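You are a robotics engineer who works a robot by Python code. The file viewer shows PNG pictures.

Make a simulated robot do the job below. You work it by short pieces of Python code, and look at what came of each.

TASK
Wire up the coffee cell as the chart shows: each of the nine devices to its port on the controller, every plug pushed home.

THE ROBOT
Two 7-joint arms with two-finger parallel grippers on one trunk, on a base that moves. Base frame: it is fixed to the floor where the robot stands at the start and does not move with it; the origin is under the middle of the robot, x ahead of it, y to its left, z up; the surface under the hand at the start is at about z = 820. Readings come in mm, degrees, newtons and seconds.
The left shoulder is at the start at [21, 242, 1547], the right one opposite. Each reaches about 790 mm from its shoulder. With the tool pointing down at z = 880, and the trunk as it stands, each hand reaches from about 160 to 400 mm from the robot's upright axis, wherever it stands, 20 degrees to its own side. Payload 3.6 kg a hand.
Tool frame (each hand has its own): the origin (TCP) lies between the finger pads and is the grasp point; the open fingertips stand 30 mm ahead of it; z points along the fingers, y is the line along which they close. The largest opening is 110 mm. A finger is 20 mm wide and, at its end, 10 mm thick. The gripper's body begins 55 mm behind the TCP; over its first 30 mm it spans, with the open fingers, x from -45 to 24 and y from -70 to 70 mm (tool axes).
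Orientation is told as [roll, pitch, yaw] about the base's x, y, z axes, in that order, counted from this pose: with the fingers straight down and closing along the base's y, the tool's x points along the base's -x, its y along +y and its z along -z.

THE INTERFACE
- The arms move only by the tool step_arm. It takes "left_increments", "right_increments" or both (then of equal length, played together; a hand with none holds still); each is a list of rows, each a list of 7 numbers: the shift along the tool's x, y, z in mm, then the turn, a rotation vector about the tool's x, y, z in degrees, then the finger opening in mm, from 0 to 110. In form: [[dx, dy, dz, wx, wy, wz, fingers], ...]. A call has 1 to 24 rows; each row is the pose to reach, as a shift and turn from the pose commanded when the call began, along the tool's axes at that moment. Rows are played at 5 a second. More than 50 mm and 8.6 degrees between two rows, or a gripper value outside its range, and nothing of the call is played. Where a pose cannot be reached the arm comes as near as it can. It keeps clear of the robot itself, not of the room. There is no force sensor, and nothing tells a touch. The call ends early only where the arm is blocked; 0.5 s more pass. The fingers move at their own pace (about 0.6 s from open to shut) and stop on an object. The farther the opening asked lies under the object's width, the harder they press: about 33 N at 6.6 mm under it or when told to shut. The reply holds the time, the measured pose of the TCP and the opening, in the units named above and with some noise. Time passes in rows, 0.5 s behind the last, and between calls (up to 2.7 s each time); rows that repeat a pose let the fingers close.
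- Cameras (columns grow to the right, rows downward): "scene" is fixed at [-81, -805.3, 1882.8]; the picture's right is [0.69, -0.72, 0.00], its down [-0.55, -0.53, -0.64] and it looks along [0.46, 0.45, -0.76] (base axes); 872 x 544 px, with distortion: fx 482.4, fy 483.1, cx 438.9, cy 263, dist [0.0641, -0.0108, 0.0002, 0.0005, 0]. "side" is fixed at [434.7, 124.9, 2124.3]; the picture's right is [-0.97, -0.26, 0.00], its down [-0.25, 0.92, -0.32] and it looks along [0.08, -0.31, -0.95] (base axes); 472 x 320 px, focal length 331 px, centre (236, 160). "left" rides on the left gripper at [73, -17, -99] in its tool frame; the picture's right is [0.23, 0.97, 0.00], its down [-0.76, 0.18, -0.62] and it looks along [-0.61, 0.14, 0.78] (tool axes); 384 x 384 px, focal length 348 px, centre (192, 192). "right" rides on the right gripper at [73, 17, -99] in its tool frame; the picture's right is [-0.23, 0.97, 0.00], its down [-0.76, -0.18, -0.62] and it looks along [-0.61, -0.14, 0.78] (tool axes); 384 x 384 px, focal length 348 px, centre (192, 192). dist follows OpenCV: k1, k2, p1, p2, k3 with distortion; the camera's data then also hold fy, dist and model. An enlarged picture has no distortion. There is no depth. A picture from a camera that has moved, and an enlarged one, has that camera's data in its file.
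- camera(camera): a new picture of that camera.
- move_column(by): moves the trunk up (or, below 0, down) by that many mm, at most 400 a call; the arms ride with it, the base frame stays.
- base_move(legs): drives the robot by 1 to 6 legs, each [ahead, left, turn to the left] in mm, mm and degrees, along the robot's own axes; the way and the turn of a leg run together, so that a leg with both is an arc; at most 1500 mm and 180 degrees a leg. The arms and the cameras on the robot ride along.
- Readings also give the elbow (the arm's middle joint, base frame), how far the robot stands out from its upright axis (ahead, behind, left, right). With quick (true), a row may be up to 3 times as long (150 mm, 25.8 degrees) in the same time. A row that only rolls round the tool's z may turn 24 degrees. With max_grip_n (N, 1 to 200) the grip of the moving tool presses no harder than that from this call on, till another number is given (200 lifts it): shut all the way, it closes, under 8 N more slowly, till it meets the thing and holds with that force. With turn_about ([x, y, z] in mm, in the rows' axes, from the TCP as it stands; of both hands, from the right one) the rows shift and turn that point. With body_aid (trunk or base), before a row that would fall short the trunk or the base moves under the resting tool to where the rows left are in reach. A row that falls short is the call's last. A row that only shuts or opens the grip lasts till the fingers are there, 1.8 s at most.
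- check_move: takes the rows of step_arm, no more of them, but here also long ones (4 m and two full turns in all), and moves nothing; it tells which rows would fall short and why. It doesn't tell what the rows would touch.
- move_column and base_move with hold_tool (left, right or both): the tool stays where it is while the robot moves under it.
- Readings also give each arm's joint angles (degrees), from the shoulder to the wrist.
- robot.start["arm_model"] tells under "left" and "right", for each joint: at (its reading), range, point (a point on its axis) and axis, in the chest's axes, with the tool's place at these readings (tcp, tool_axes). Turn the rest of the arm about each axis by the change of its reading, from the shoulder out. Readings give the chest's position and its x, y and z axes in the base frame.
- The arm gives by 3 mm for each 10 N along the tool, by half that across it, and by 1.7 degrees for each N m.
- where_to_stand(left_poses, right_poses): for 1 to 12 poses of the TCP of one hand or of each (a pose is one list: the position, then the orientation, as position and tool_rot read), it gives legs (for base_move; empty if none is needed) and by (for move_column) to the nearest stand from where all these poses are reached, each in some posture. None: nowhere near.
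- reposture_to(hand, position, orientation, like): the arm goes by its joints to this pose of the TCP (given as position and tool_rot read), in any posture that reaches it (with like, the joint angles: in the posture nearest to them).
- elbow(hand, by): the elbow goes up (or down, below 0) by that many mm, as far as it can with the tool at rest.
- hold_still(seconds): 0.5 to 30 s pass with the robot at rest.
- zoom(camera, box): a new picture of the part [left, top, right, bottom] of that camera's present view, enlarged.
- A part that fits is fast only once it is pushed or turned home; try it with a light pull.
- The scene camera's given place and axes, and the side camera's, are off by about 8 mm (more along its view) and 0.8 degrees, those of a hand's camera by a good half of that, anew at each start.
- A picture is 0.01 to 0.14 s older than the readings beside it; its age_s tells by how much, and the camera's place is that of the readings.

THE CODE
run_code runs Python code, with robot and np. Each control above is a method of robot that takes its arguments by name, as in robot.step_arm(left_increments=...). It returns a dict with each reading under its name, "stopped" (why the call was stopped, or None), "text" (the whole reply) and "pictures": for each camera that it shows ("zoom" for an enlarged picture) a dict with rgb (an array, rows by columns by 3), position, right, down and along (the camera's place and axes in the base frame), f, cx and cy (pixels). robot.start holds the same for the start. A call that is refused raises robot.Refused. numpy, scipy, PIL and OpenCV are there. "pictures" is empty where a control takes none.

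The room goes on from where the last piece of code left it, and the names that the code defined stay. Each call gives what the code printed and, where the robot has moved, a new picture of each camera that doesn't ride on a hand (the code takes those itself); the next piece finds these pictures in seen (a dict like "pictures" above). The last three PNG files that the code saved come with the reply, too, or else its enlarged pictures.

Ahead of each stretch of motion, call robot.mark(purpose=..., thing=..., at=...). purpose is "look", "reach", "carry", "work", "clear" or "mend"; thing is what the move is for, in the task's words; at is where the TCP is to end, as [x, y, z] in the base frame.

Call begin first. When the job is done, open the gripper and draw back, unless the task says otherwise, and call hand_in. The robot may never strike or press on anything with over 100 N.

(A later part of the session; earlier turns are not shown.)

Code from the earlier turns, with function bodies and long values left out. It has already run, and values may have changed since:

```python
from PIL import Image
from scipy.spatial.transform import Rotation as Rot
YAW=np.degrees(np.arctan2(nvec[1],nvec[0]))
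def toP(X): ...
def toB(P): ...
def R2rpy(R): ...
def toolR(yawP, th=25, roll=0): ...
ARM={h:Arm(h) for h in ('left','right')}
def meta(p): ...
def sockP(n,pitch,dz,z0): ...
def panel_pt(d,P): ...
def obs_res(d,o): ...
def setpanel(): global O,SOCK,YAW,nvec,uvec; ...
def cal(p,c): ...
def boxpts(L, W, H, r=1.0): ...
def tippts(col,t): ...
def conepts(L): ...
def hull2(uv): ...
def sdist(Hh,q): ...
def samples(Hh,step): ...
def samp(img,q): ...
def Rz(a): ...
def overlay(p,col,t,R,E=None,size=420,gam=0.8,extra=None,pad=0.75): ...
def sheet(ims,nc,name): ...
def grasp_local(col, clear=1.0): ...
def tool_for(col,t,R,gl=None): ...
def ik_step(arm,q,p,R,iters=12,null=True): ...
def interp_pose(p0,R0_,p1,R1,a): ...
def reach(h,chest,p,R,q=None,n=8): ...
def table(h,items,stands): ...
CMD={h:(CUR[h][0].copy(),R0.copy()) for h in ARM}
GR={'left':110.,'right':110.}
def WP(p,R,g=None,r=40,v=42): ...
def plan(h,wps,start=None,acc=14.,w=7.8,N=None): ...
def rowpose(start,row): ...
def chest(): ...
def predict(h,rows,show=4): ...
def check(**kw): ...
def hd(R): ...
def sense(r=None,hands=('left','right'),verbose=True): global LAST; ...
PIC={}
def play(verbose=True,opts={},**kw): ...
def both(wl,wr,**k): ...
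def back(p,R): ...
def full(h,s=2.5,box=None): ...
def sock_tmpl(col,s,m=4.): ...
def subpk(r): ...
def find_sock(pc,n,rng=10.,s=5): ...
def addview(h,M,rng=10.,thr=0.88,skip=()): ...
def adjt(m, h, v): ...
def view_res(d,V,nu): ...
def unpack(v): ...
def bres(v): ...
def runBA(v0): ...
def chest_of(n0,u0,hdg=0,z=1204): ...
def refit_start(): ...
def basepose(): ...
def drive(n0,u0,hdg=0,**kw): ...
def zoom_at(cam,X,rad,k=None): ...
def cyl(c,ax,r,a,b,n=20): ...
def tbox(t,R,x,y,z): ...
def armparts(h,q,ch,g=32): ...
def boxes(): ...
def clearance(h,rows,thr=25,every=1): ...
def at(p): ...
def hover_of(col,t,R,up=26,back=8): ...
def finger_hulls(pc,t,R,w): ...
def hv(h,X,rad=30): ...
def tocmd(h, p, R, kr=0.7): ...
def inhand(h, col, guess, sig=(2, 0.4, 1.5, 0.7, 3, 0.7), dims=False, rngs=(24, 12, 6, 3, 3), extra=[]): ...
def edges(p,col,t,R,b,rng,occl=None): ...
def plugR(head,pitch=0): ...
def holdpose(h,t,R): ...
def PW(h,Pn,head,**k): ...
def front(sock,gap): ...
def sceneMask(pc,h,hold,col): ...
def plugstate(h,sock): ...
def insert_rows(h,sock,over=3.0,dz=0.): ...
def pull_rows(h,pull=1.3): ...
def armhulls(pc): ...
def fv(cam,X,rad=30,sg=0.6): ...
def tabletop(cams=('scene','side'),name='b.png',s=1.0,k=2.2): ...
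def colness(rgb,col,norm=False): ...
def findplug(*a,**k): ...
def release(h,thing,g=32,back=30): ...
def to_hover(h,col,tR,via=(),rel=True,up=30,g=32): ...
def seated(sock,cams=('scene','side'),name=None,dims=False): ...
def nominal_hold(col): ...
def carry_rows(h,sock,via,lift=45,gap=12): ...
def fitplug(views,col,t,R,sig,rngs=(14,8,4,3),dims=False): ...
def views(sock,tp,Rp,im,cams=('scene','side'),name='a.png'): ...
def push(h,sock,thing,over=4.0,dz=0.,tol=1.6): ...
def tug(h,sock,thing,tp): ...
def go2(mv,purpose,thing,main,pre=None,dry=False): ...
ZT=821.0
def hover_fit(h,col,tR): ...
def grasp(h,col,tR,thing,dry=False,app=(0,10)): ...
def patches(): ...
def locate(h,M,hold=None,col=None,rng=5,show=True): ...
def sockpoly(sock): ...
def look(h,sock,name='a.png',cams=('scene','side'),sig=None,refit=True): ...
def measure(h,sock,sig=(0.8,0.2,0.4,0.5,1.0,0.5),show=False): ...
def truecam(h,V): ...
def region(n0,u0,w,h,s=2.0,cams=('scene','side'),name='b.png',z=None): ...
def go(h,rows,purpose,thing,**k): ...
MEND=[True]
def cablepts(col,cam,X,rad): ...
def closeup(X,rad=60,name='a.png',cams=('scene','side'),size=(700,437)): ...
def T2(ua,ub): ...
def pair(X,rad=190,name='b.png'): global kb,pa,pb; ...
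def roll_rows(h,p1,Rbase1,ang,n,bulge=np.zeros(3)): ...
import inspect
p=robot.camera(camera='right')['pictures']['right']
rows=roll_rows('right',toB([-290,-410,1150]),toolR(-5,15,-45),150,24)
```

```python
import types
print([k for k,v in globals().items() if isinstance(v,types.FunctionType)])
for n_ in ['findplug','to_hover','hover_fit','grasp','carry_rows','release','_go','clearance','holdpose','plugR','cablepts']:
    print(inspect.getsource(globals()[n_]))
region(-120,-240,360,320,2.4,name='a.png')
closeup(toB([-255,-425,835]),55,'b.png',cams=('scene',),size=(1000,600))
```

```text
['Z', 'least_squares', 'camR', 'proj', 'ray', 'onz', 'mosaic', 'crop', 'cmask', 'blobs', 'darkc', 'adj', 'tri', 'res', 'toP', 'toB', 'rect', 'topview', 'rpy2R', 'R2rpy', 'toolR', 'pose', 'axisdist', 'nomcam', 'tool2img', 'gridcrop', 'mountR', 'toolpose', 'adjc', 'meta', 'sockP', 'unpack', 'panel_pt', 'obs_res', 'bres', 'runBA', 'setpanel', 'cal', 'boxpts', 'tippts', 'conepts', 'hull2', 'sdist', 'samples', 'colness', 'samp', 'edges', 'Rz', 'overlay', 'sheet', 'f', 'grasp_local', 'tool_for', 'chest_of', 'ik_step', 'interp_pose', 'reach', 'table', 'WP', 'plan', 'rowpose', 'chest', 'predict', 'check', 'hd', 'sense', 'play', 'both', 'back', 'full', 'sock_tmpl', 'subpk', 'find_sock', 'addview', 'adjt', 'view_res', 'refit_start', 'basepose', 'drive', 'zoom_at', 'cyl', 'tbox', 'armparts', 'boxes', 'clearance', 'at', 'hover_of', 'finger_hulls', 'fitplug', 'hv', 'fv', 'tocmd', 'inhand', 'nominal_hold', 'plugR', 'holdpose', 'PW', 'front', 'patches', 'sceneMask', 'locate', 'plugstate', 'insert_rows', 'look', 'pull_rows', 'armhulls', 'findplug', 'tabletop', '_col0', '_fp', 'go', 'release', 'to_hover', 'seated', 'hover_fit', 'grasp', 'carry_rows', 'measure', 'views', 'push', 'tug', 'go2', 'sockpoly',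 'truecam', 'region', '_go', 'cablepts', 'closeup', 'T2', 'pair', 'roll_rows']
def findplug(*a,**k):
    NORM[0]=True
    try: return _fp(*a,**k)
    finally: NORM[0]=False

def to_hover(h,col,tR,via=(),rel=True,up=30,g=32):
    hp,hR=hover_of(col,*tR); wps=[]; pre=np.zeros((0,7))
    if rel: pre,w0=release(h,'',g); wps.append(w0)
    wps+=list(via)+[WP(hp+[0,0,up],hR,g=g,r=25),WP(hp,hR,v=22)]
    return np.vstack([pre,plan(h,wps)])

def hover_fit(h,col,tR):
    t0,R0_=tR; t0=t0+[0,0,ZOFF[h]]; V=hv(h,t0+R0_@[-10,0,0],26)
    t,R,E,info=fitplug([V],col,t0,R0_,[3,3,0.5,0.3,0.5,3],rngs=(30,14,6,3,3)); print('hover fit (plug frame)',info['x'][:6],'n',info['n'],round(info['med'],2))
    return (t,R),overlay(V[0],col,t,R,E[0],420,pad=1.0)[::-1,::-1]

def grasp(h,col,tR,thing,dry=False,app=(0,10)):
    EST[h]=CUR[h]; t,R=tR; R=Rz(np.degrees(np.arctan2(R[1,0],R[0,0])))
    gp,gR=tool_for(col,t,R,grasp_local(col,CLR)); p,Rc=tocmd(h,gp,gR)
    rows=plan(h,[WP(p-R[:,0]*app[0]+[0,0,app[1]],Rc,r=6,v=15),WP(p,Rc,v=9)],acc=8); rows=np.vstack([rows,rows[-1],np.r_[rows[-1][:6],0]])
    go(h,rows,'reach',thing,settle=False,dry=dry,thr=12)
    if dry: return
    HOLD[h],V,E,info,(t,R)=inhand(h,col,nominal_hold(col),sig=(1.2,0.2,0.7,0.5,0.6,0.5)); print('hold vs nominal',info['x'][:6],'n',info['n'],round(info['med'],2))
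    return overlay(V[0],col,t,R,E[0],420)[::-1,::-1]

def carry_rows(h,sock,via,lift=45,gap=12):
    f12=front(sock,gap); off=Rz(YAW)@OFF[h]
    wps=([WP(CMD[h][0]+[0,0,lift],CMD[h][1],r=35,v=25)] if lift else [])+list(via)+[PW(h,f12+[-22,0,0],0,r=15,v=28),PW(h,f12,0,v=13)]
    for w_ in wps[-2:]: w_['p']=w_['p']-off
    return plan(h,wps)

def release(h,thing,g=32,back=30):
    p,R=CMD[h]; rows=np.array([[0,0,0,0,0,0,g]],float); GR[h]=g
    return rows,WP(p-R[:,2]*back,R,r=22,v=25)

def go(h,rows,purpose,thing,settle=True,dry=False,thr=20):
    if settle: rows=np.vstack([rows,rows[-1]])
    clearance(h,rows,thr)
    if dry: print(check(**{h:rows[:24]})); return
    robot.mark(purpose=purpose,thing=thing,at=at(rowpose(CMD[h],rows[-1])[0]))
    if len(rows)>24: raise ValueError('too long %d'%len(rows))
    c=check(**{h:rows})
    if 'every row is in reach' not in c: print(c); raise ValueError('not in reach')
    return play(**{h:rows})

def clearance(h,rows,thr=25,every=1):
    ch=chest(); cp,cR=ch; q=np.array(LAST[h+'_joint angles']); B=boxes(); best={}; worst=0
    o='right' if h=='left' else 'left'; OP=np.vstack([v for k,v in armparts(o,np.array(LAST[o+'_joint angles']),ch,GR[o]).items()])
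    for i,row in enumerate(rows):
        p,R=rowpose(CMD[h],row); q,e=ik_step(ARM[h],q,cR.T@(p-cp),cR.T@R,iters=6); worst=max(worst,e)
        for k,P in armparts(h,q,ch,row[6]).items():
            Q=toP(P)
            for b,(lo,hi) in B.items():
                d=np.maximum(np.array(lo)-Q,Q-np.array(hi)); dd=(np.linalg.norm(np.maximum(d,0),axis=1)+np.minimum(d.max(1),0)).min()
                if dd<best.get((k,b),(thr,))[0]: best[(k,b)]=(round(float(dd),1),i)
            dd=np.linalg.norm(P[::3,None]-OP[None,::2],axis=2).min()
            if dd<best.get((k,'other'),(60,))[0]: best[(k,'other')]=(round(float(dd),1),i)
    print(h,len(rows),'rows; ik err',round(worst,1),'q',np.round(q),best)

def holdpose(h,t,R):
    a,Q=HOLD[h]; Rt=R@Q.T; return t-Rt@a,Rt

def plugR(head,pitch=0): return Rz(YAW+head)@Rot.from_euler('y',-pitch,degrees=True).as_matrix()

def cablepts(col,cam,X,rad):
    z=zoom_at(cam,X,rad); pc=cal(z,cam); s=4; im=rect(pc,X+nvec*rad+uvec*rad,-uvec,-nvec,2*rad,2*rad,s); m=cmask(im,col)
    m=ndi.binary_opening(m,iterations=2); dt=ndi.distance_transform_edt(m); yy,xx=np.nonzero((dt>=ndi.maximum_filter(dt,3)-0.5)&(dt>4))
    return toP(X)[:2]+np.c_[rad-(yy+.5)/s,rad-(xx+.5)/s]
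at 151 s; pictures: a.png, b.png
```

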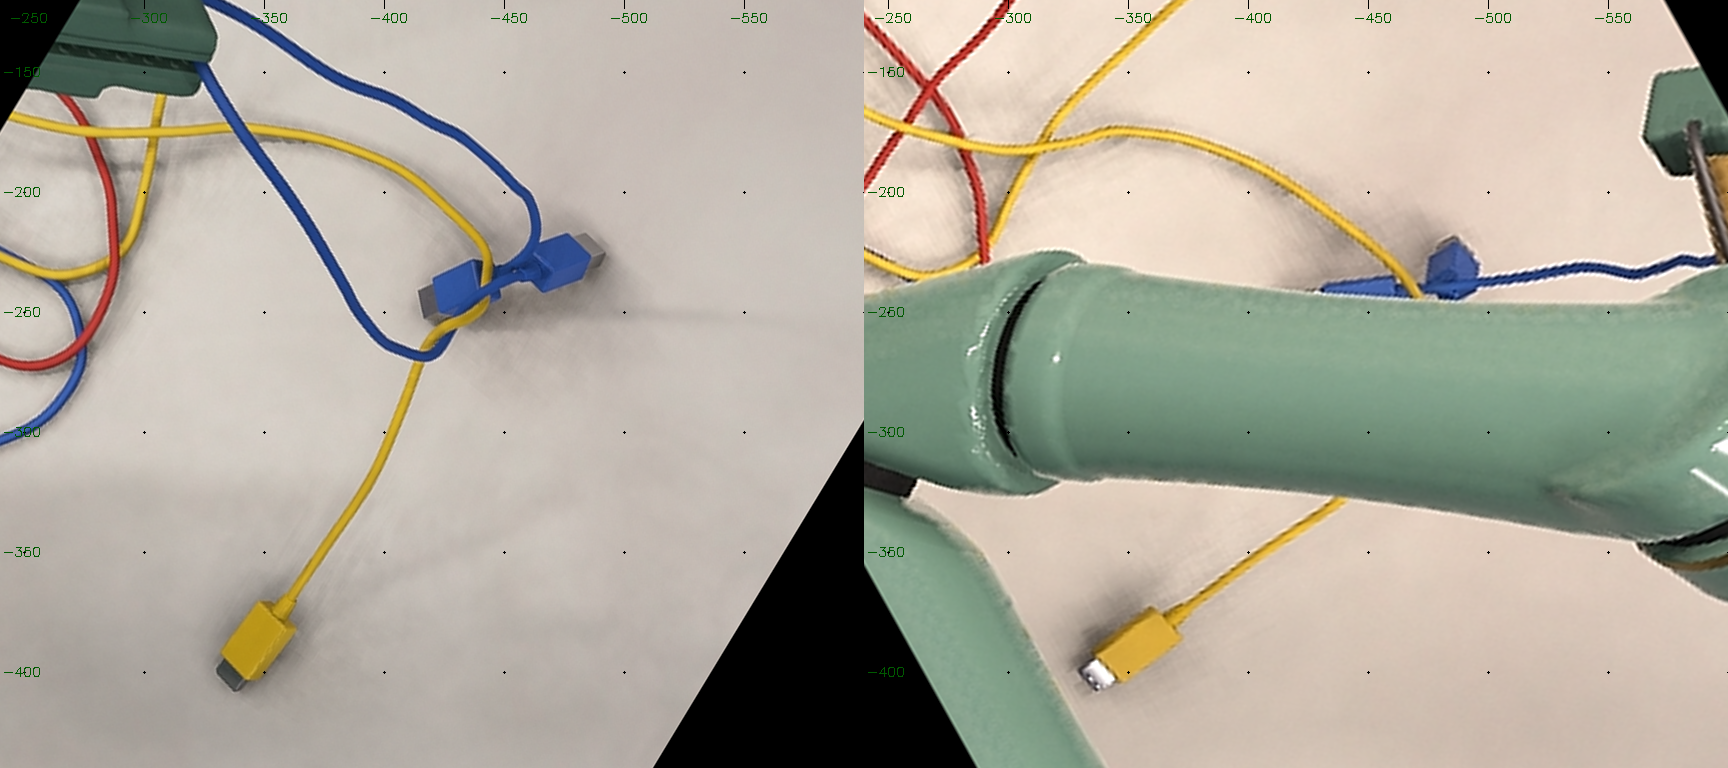

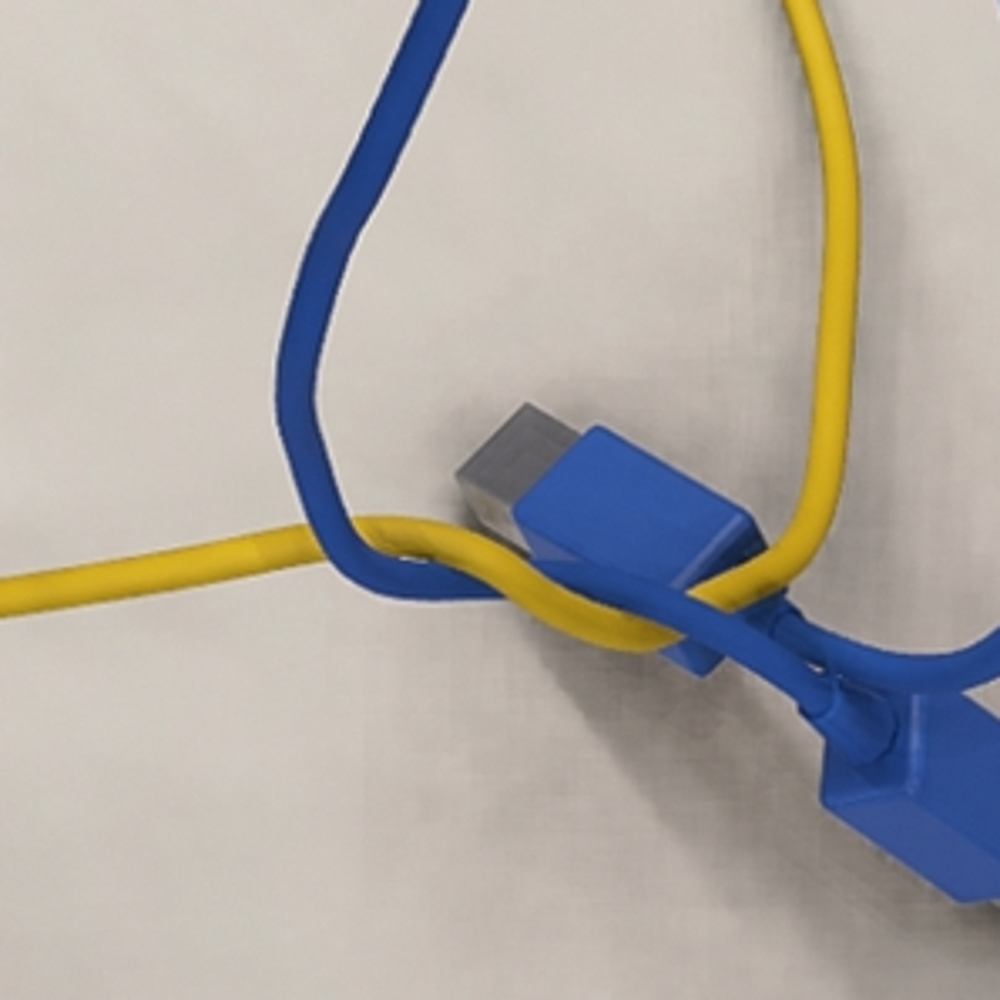

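```python
MEND[0]=True
p,R=CMD['right']
rows=plan('right',[WP(p+toB([15,-15,62])-toB([0,0,0]),R,v=11)],acc=4)
r=go('right',rows,'work','blue lead (untwist it from the yellow lead)')
pair(toB([-270,-430,980]),240,'b.png')
closeup(toB([-260,-440,890]),90,'a.png')
```

```text
right 10 rows; ik err 0.0 q [  73.  -10.   29.  129.  -27. -135.  104.] {}
right at [-279.25 -423.76 1210.35] [-153.64   11.06   45.85] | cam-cmd [-3.81  2.26 -1.65] [ 0.05 -0.18 -0.11] | read-cmd [-3.39  2.67 -2.1 ] w 2.8 q [  73.  -12.   30.  130.  -30. -132.  102.] elbow [-281. -140. 1094.]
at 153 s; pictures: scene, side, b.png, a.png
```

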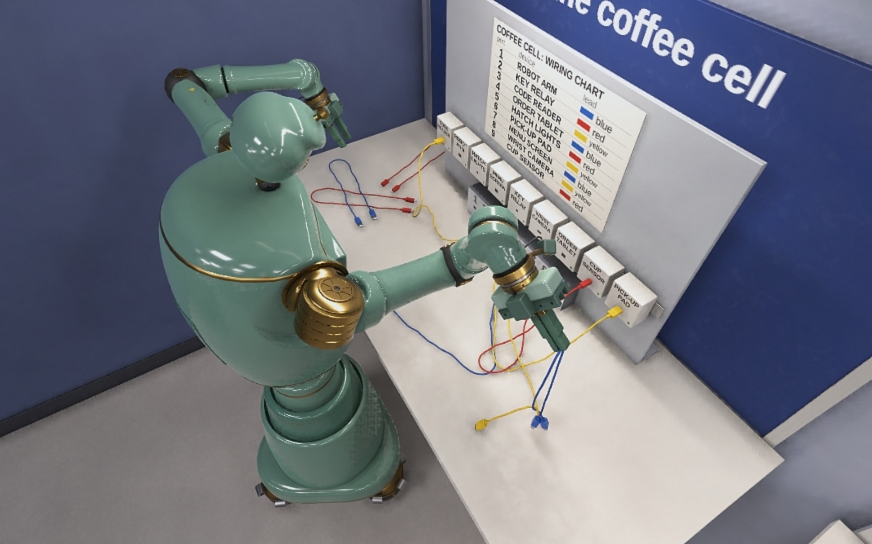

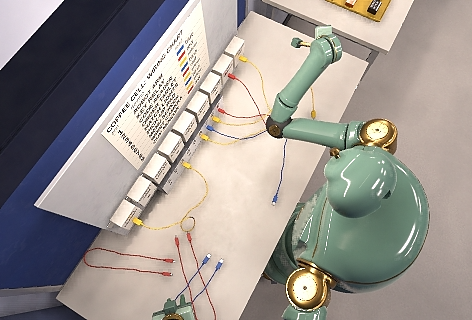

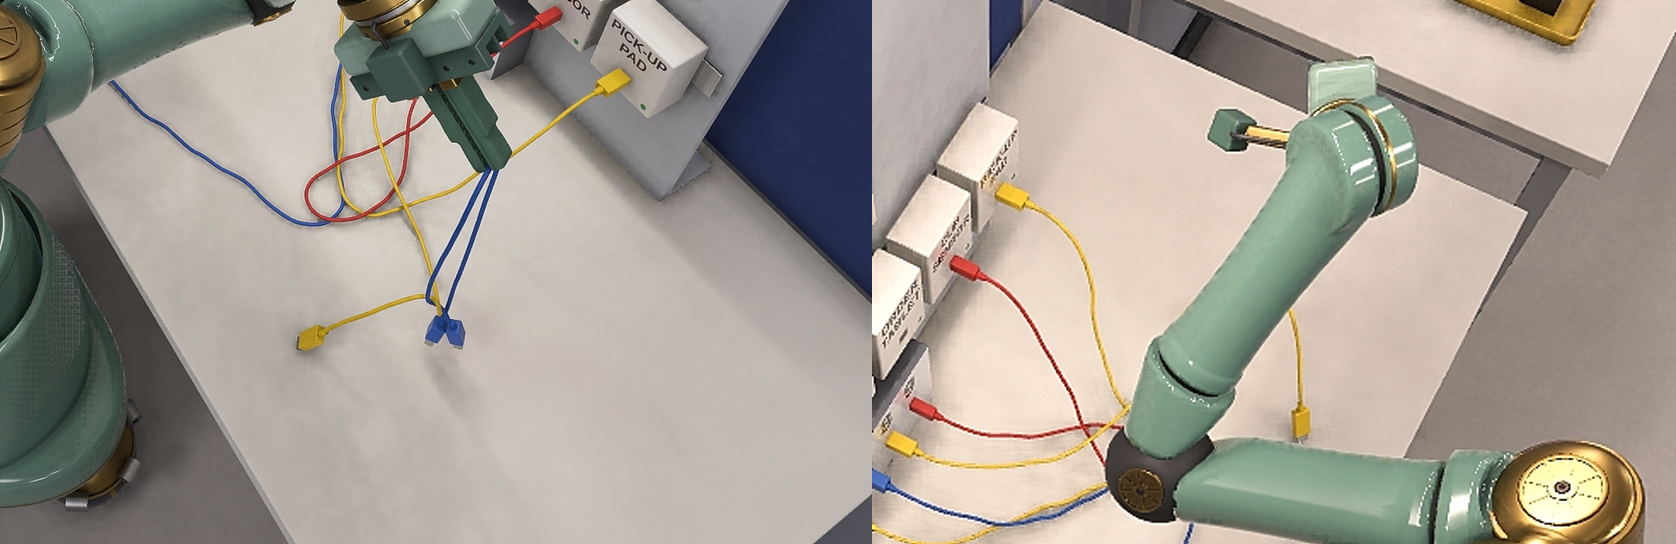

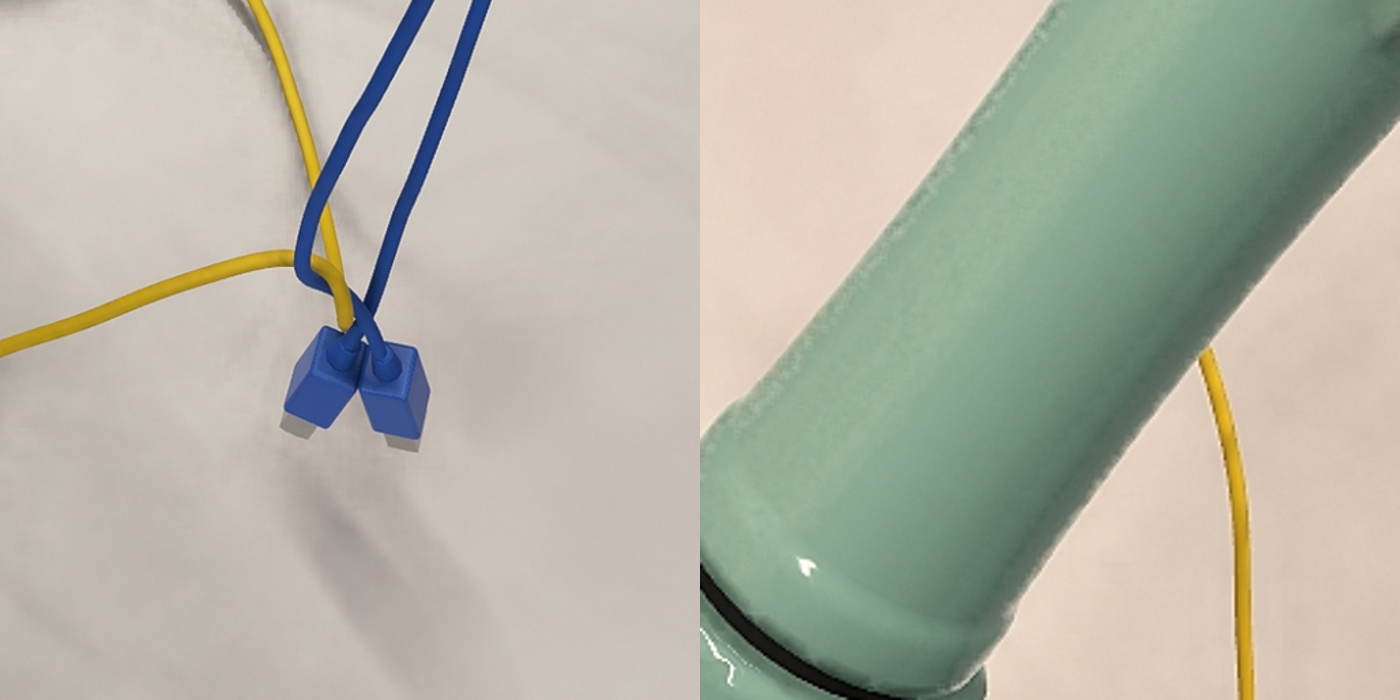

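```python
closeup(toB([-262,-437,915]),45,'a.png',cams=('scene',),size=(1000,600))
p,R=CMD['right']; print(np.round(Rz(-YAW)@R,2))
print(toP(np.array([-81,-805.3,1882.8])), toP(np.array([434.7,124.9,2124.3])))
```

```text
[[ 0.88  0.44  0.2 ]
 [ 0.44 -0.56 -0.7 ]
 [-0.2   0.7  -0.68]]
[-658.6  -690.87 1882.8 ] [-389.95  338.23 2124.3 ]
at 153 s; pictures: a.png
```

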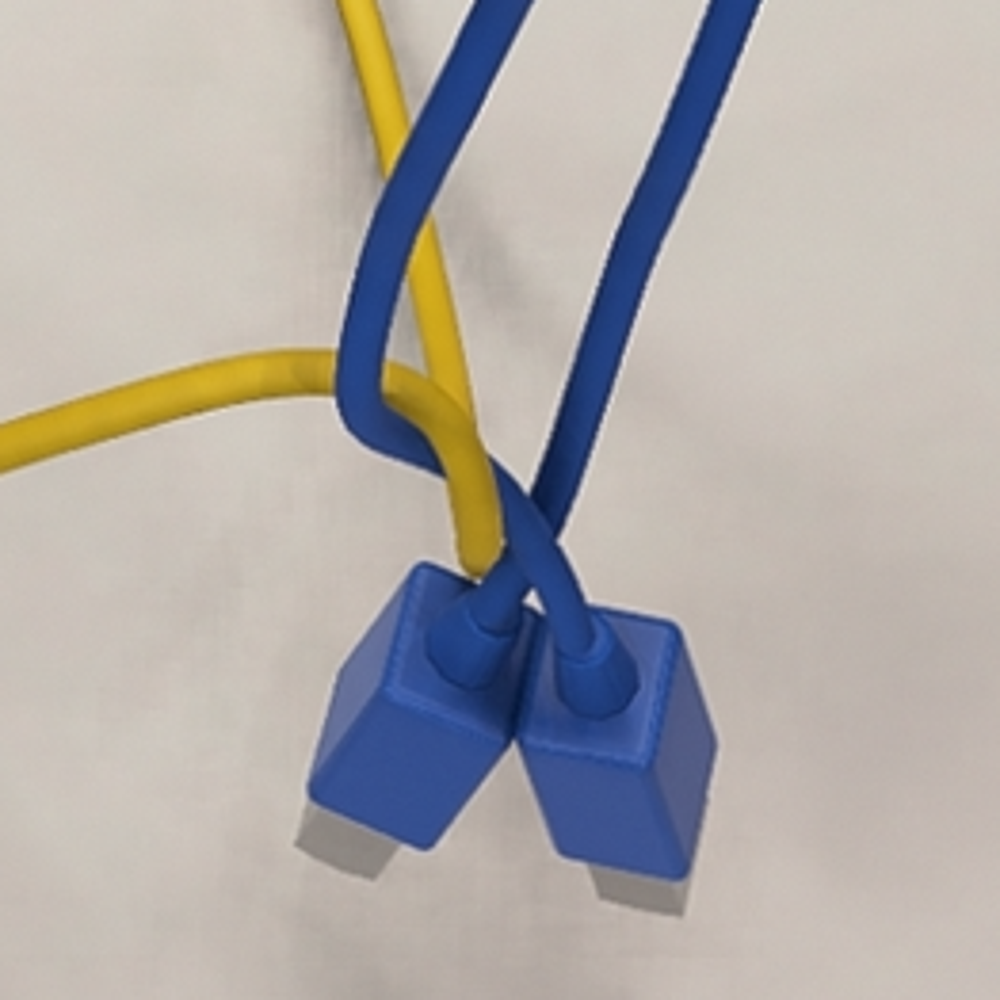

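```python
p,R=CMD['right']
rows=plan('right',[WP(toB([-180,-450,1212]),R@Rz(-20),v=16)],acc=4)
go('right',rows,'carry','blue lead',dry=True,thr=60)
```

```text
right 12 rows; ik err 0.0 q [  74.   -6.   29.  108.  -24. -129.   99.] {}
every row is in reach
at 153 s; pictures: scene, side
```

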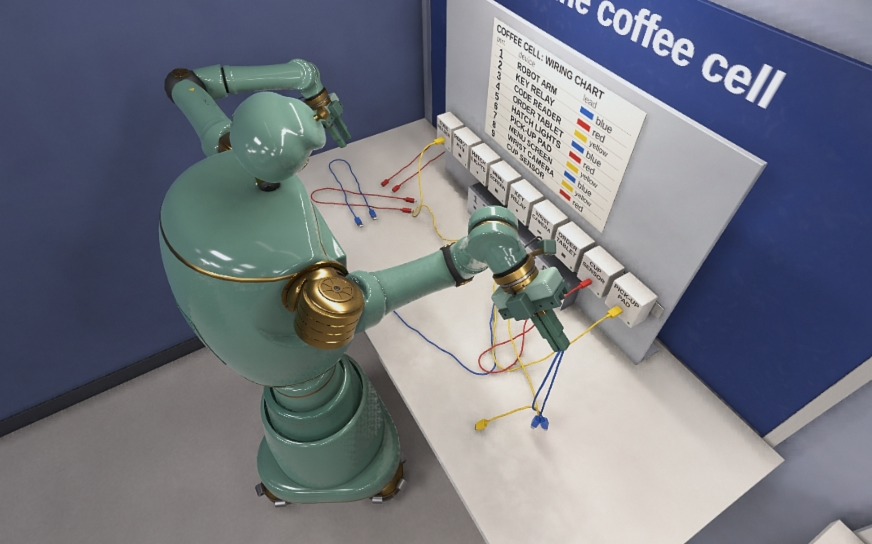

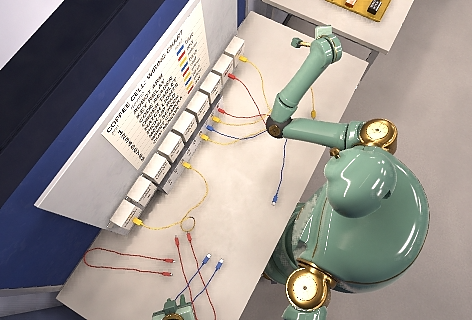

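```python
r=go('right',rows,'carry','blue lead')
pair(toB([-200,-430,980]),240,'b.png')
closeup(toB([-190,-450,910]),70,'a.png')
```

```text
right 12 rows; ik err 0.0 q [  74.   -6.   29.  108.  -24. -129.   99.] {}
right at [-182.26 -450.78 1211.54] [-138.74   24.81   41.19] | cam-cmd [-2.39 -0.2  -0.46] [ 0.02 -0.31 -0.4 ] | read-cmd [-2.61 -0.43 -1.6 ] w 2.8 q [  74.   -6.   30.  108.  -24. -129.   99.] elbow [-277. -170. 1095.]
at 156 s; pictures: scene, side, b.png, a.png
```

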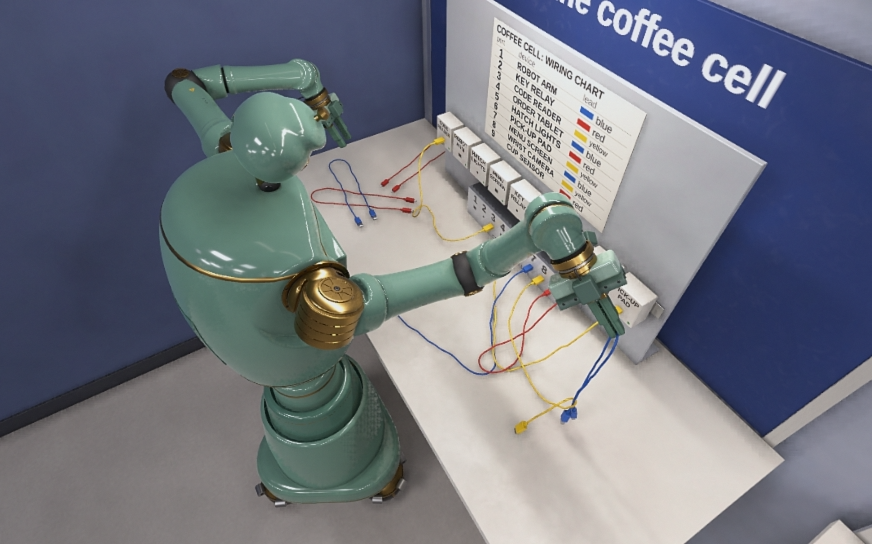

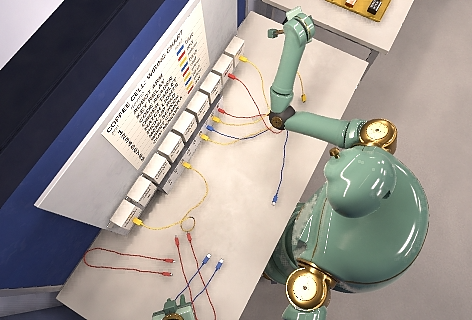

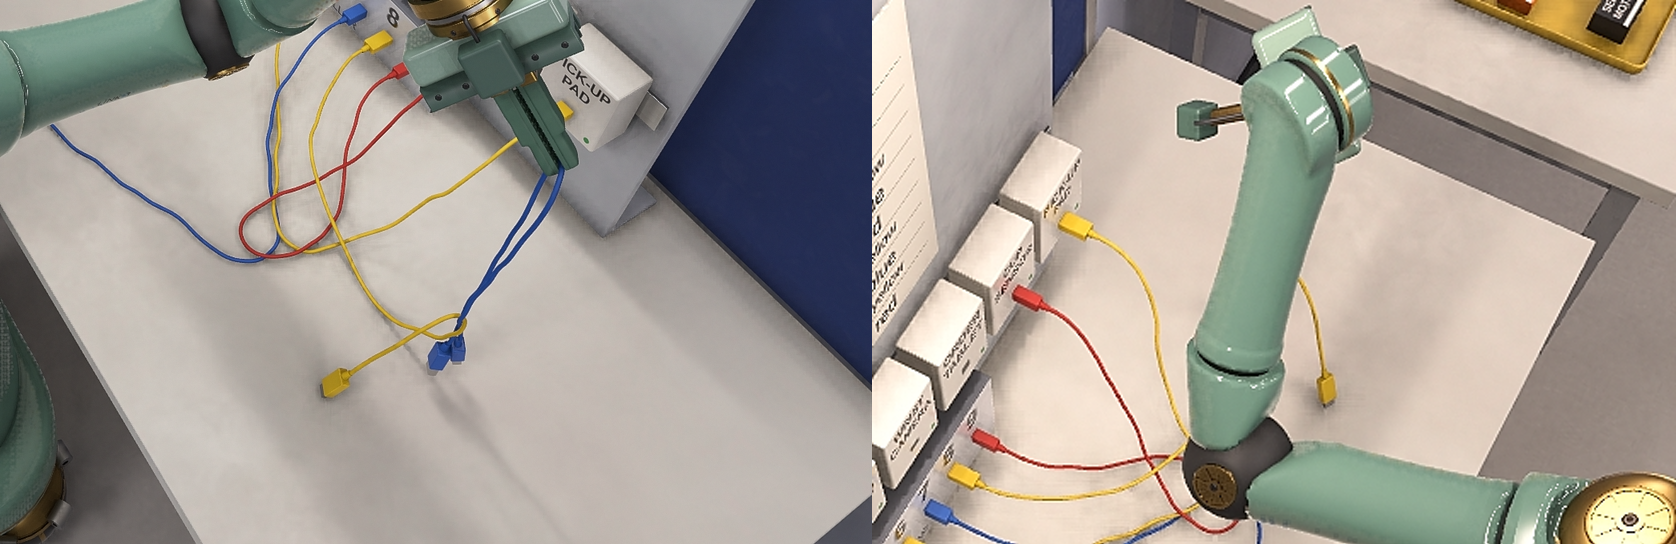

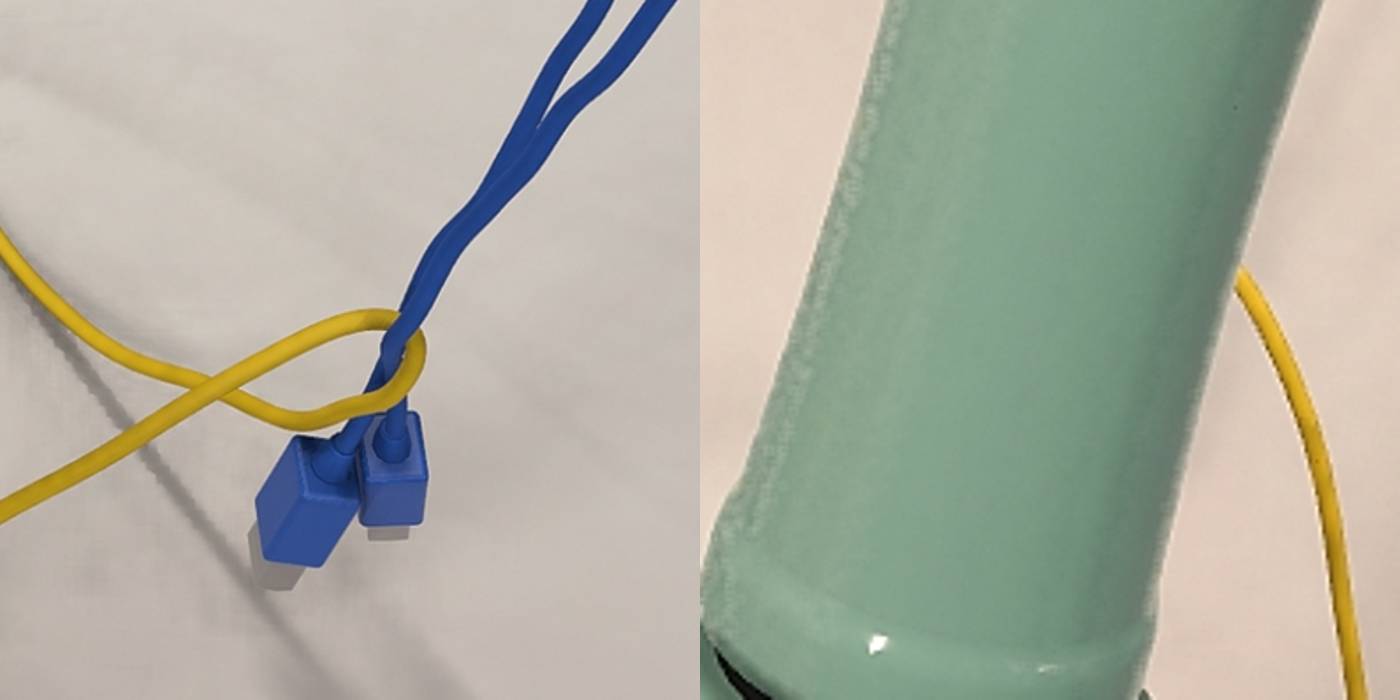

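```python
closeup(toB([-198,-450,915]),42,'a.png',cams=('scene',),size=(1000,600))
```

```text
at 156 s; pictures: a.png
```

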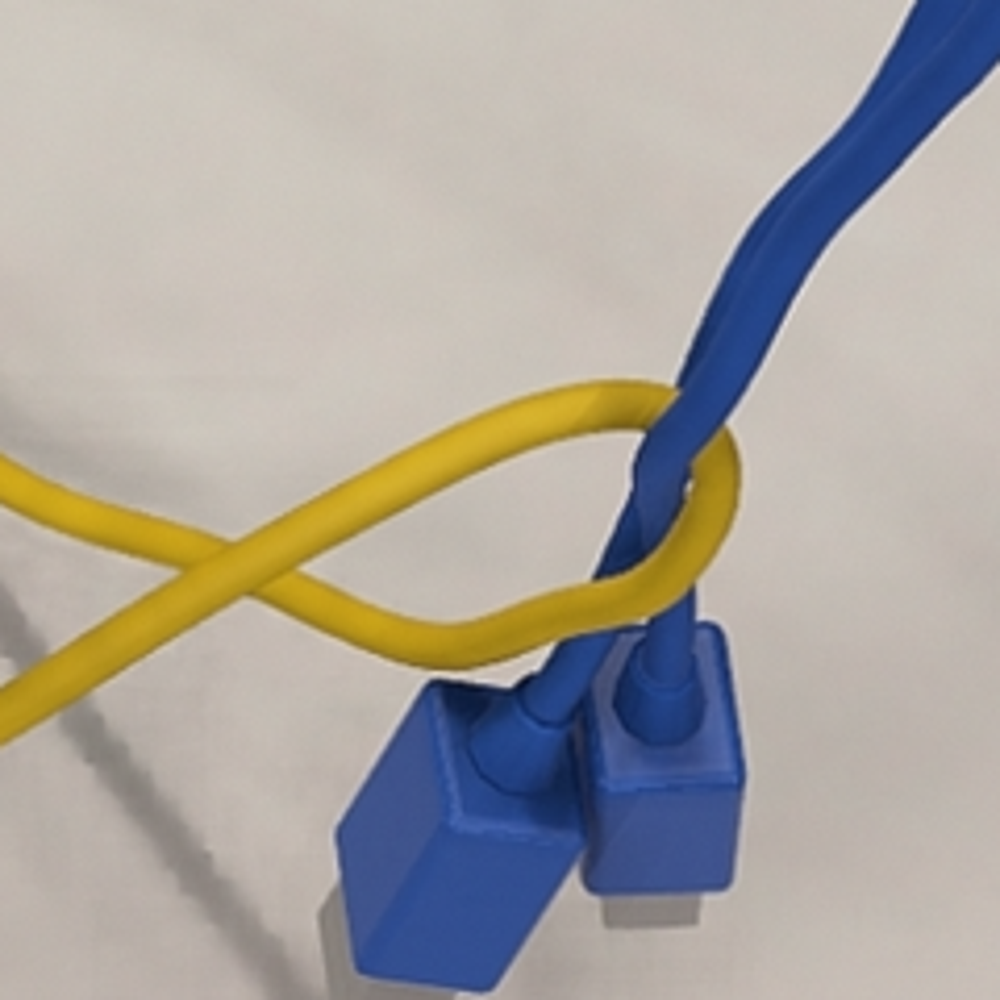

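```python
def path_rows(h,P,Rs_,g=None):
    p0,Rs=CMD[h]; return np.array([np.r_[Rs.T@(p-p0),np.degrees(Rot.from_matrix(Rs.T@R).as_rotvec()),GR[h] if g is None else g] for p,R in zip(P,Rs_)])
p0,Rs=CMD['right']; pin0=toP(p0+25*Rs[:,2]); print(pin0)
d=np.array([np.cos(np.radians(214)),np.sin(np.radians(214)),0]); T=pin0+22*d; T[2]=ZT
K=[pin0]
for th_,r_ in [(2,350),(10,345),(20,344),(30,342),(40,338),(50,333),(60,326),(70,317),(78,311),(85,306)]:
    K.append(T+r_*(np.sin(np.radians(th_))*d+np.cos(np.radians(th_))*np.array([0,0,1])))
K=np.array(K); s=np.r_[0,np.cumsum(np.linalg.norm(np.diff(K,axis=0),axis=1))]
from scipy.interpolate import PchipInterpolator as PI
x=np.linspace(0,1,24)[1:]; a=0.75*(1-np.cos(np.pi*x))/2+0.25*x
pin=PI(s,K)(a*s[-1]); R1=toolR(-56,12,0)
b=np.clip(x*1.25,0,1); b=0.5*b+0.5*(1-np.cos(np.pi*b))/2
RR=[interp_pose(p0,Rs,p0,R1,bb)[1] for bb in b]
PP=[toB(q)-25*R[:,2] for q,R in zip(pin,RR)]
rows=path_rows('right',PP,RR); print(np.round(pin[[0,3,7,11,15,19,22]]),np.degrees(Rot.from_matrix(Rs.T@R1).magnitude()))
go('right',rows,'carry','blue lead',dry=True,thr=50)
```

```text
[-175.04 -467.57 1194.92]
[[-180. -471. 1189.]
 [-211. -492. 1168.]
 [-292. -546. 1144.]
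 [-379. -605. 1074.]
 [-432. -641.  969.]
 [-446. -650.  881.]
 [-446. -650.  848.]] 78.55970306215151
right 24 rows; ik err 0.0 q [  72.   27.  106.   92.  -25. -100.  -37.] {('fing', 'table'): (19.8, 23)}
every row is in reach
at 156 s; pictures: scene, side
```

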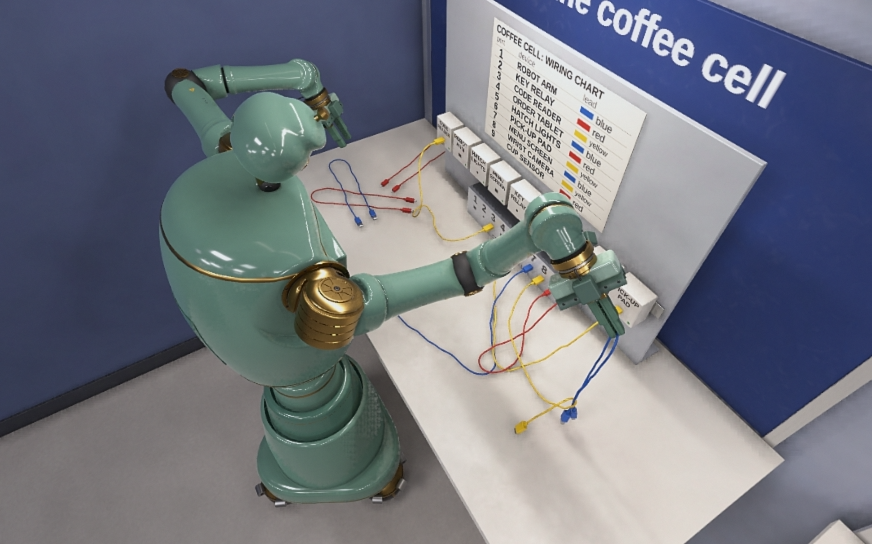

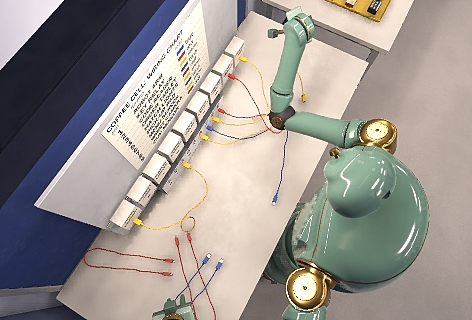

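```python
r=go('right',rows,'carry','blue lead')
region(-100,-260,460,380,1.9,name='a.png')
closeup(toB([-235,-490,830]),75,'b.png')
```

```text
right 24 rows; ik err 0.0 q [  72.   27.  106.   92.  -25. -100.  -37.] {('fing', 'table'): (19.8, 23)}
right at [-451.34 -642.8   868.36] [-56.41  12.13   0.68] | cam-cmd [-1.56  3.73 -3.77] [ 0.1  -0.67 -0.27] | read-cmd [-2.26  3.51 -3.72] w 2.8 q [  47.   23.   93.   92.   12. -125.   -7.] elbow [-399. -341.  988.]
at 161 s; pictures: scene, side, a.png, b.png
```

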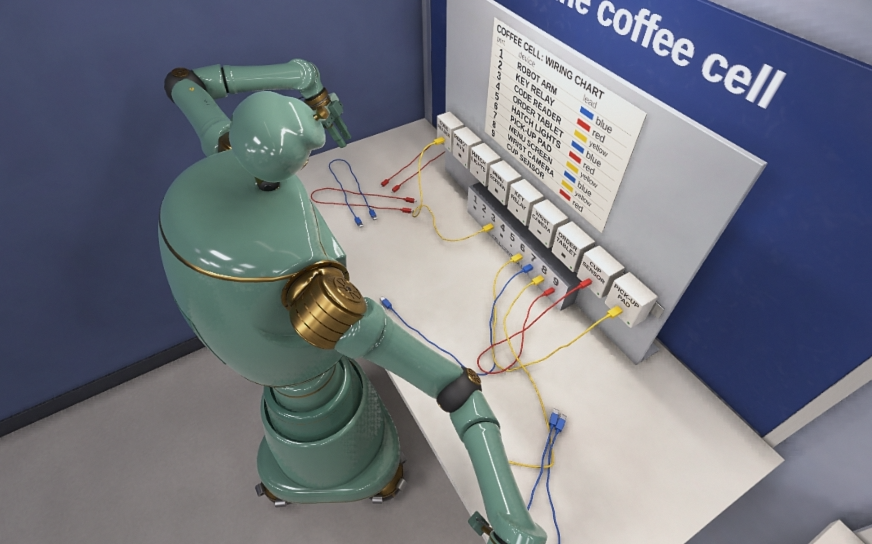

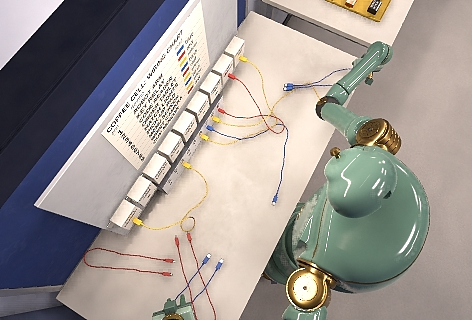

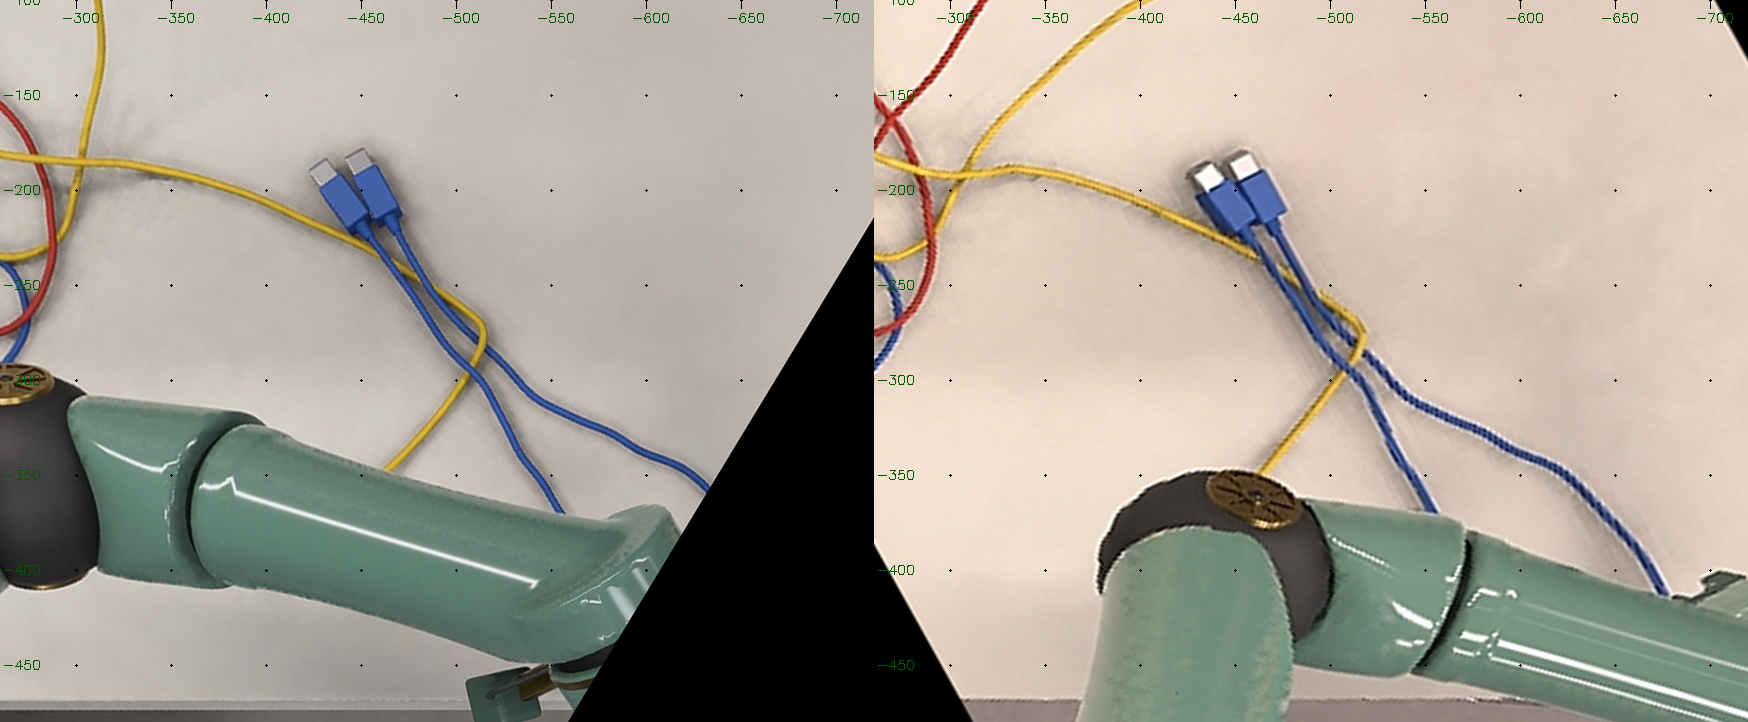

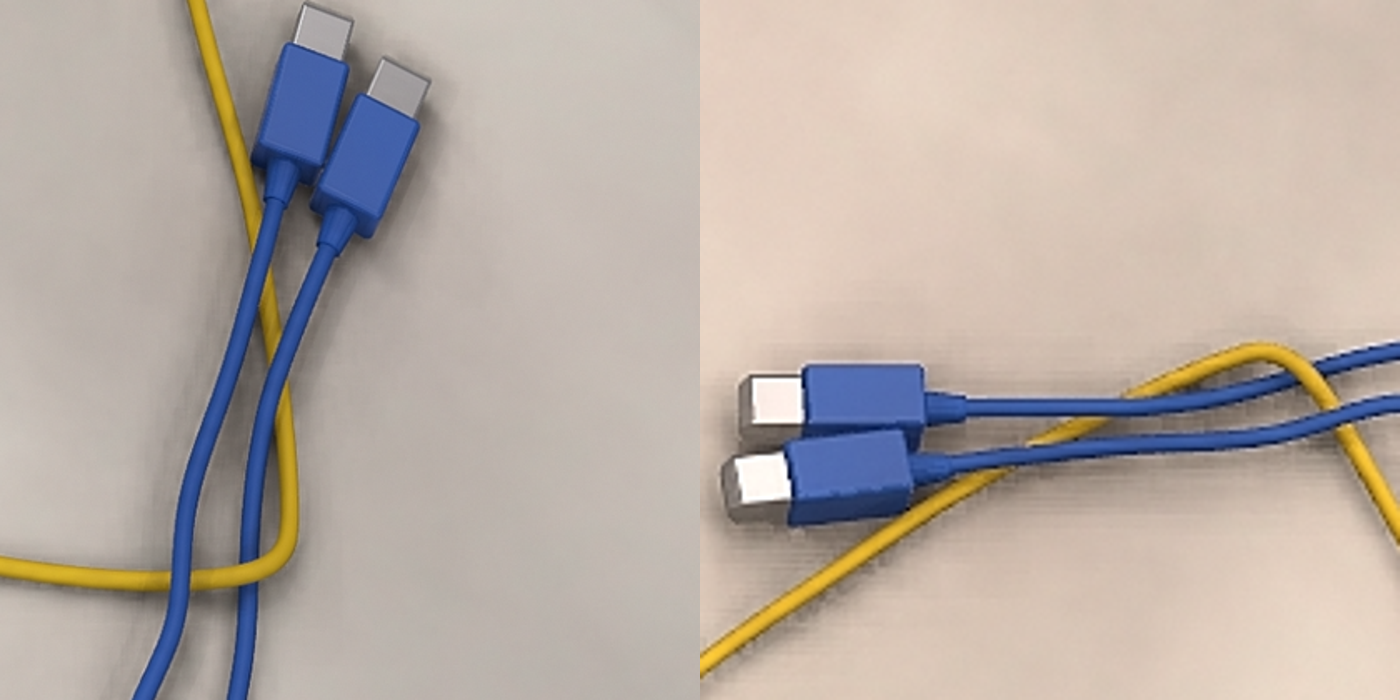

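```python
def family(h,p,R,n=60,seed=0):
    cp,cR=chest(); arm=ARM[h]; rng=np.random.default_rng(seed); S=[]
    for i in range(n):
        q0=arm.rng[:,0]+rng.random(7)*(arm.rng[:,1]-arm.rng[:,0])
        q,e=ik_step(arm,q0,cR.T@(p-cp),cR.T@R,iters=40,null=False)
        if e<0.5:
            P=cp+arm.fk(q,True)[2]@cR.T; m=np.min(np.minimum(q-arm.rng[:,0],arm.rng[:,1]-q)); S.append((q,toP(P[3]),m))
    S.sort(key=lambda s:-s[2]); return S
for nm,(P_,R_) in dict(Q0=([-345,-541,925],toolR(28,0)),A=([-215,-465,850],toolR(28,25)),Aset=([-290,-400,850],toolR(100,25)),Y=([-385,-425,850],toolR(140,25))).items():
    print(nm)
    for q,el,m in family('right',toB(P_),R_,80)[:7]: print('  ',np.round(q),np.round(el),round(m))
```

```text
Q0
   [  72.  103.  -87.  101. -111.   80.  127.] [-610. -500. 1224.] 43
   [ 85. 103. -97. 101. 114. -84.  -6.] [-615. -500. 1210.] 43
   [  49.  105.  -69.  101. -104.   72.  129.] [-598. -499. 1249.] 42
   [ 37. 106. -61. 101. 118. -68. -13.] [-589. -497. 1264.] 41
   [ 89.   8. 100. 101.  69. 100.  10.] [-271. -264. 1154.] 31
   [ -35.   66.   44.  101.  110. -114.    3.] [-629. -483. 1109.] 31
   [ 111.  105. -116.  101. -124.   93.  121.] [-624. -498. 1177.] 31
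A
   [   4.   44.   21.   92.   90. -100.  -11.] [-558. -413.  983.] 52
   [ -4.  62.   7.  92.  97. -76. -12.] [-571. -467. 1058.] 52
   [ -5.  67.   3.  92.  99. -69. -13.] [-569. -477. 1079.] 52
   [ -5.  69.   1.  92. 100. -67. -14.] [-567. -482. 1089.] 52
   [ -5.  72.  -2.  92. 101. -63. -14.] [-564. -486. 1101.] 52
   [ 15.  84. -35.  92. 109. -47. -20.] [-541. -498. 1158.] 52
   [  -5.   67.    2.   92. -119.   69.  129.] [-568. -478. 1080.] 43
Aset
   [ 66.  85. -90.  94. -87.  73.  56.] [-522. -498. 1173.] 50
   [   1.   73.  -10.   94. -112.   94.   53.] [-554. -486. 1102.] 50
   [   3.   76.  -15.   94. -107.   89.   54.] [-549. -490. 1116.] 50
   [   5.   76.  -17.   94. -105.   88.   55.] [-548. -491. 1121.] 50
   [ 20.  82. -38.  94. -96.  80.  56.] [-536. -496. 1148.] 50
   [ 30.  83. -50.  94. -93.  77.  57.] [-532. -497. 1157.] 50
   [  -1.   65.   -0.   94.  122. -105.  -65.] [-562. -472. 1068.] 42
Y
   [  55.   92.  -84.  103. -101.   84.   19.] [-556. -503. 1193.] 41
   [ -0.  94. -31. 103. -97.  80.  20.] [-546. -502. 1205.] 41
   [ 11.  93. -41. 103. -98.  82.  20.] [-549. -502. 1201.] 41
   [ -26.   72.   14.  103.  124. -110.  -99.] [-598. -489. 1114.] 40
   [ -27.   73.   14.  103. -126.  110.   10.] [-597. -490. 1116.] 38
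   [ -25.   70.   14.  103. -130.  113.    9.] [-600. -486. 1106.] 34
   [  91.   92. -119.  103. -103.   86.   19.] [-559. -503. 1188.] 28
at 161 s; pictures: none, as the robot has not moved
```

```python
def repost(h,p,R,like,purpose,thing):
    robot.mark(purpose='mend' if MEND[0] else purpose,thing=thing,at=at(p))
    r=robot.reposture_to(hand=h,position=[float(x) for x in p],orientation=[float(x) for x in R2rpy(R)],like=[float(x) for x in like])
    CMD[h]=(np.array(p,float),R); print(r['stopped']); sense(r,(h,)); return r
pre,w0=release('right','',24)
p,R=CMD['right']
rows=np.vstack([pre,plan('right',[w0,WP(p+[0,0,75]+toB([25,20,0])-toB([0,0,0]),toolR(-35,6),v=35)])])
go('right',rows,'clear','blue lead',settle=False)
r=repost('right',toB([-345,-541,940]),toolR(28,0),[-12,66,18,101,105,-98,-5],'reach','blue lead')
region(-100,-260,460,380,1.9,name='a.png')
Image.fromarray(PIC['right']['rgb'][::-1,::-1]).resize((768,768),Image.BICUBIC).save('b.png')
```

```text
right 8 rows; ik err 0.0 q [  71.   26.   90.   95.  -16. -127.  -36.] {('fing', 'table'): (19.8, 0)}
right at [-426.78 -622.94  944.12] [-35.12   6.43   0.26] | cam-cmd [-2.01  3.7  -3.01] [-0.16 -0.47 -0.09] | read-cmd [-2.74  2.84 -2.92] w 23.7 q [  59.   26.   85.   96.   10. -146.  -17.] elbow [-365. -350. 1035.]
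None
right at [-345.94 -541.67  940.37] [28.19 -0.03 -0.05] | cam-cmd [-1.08 -0.41  0.37] [-0.06  0.02  0.19] | read-cmd [-1.19 -0.34  0.6 ] w 23.7 q [ -31.   65.   46.  102.  114. -121.    7.] elbow [-629. -483. 1099.]
at 167 s; pictures: scene, side, a.png, b.png
```

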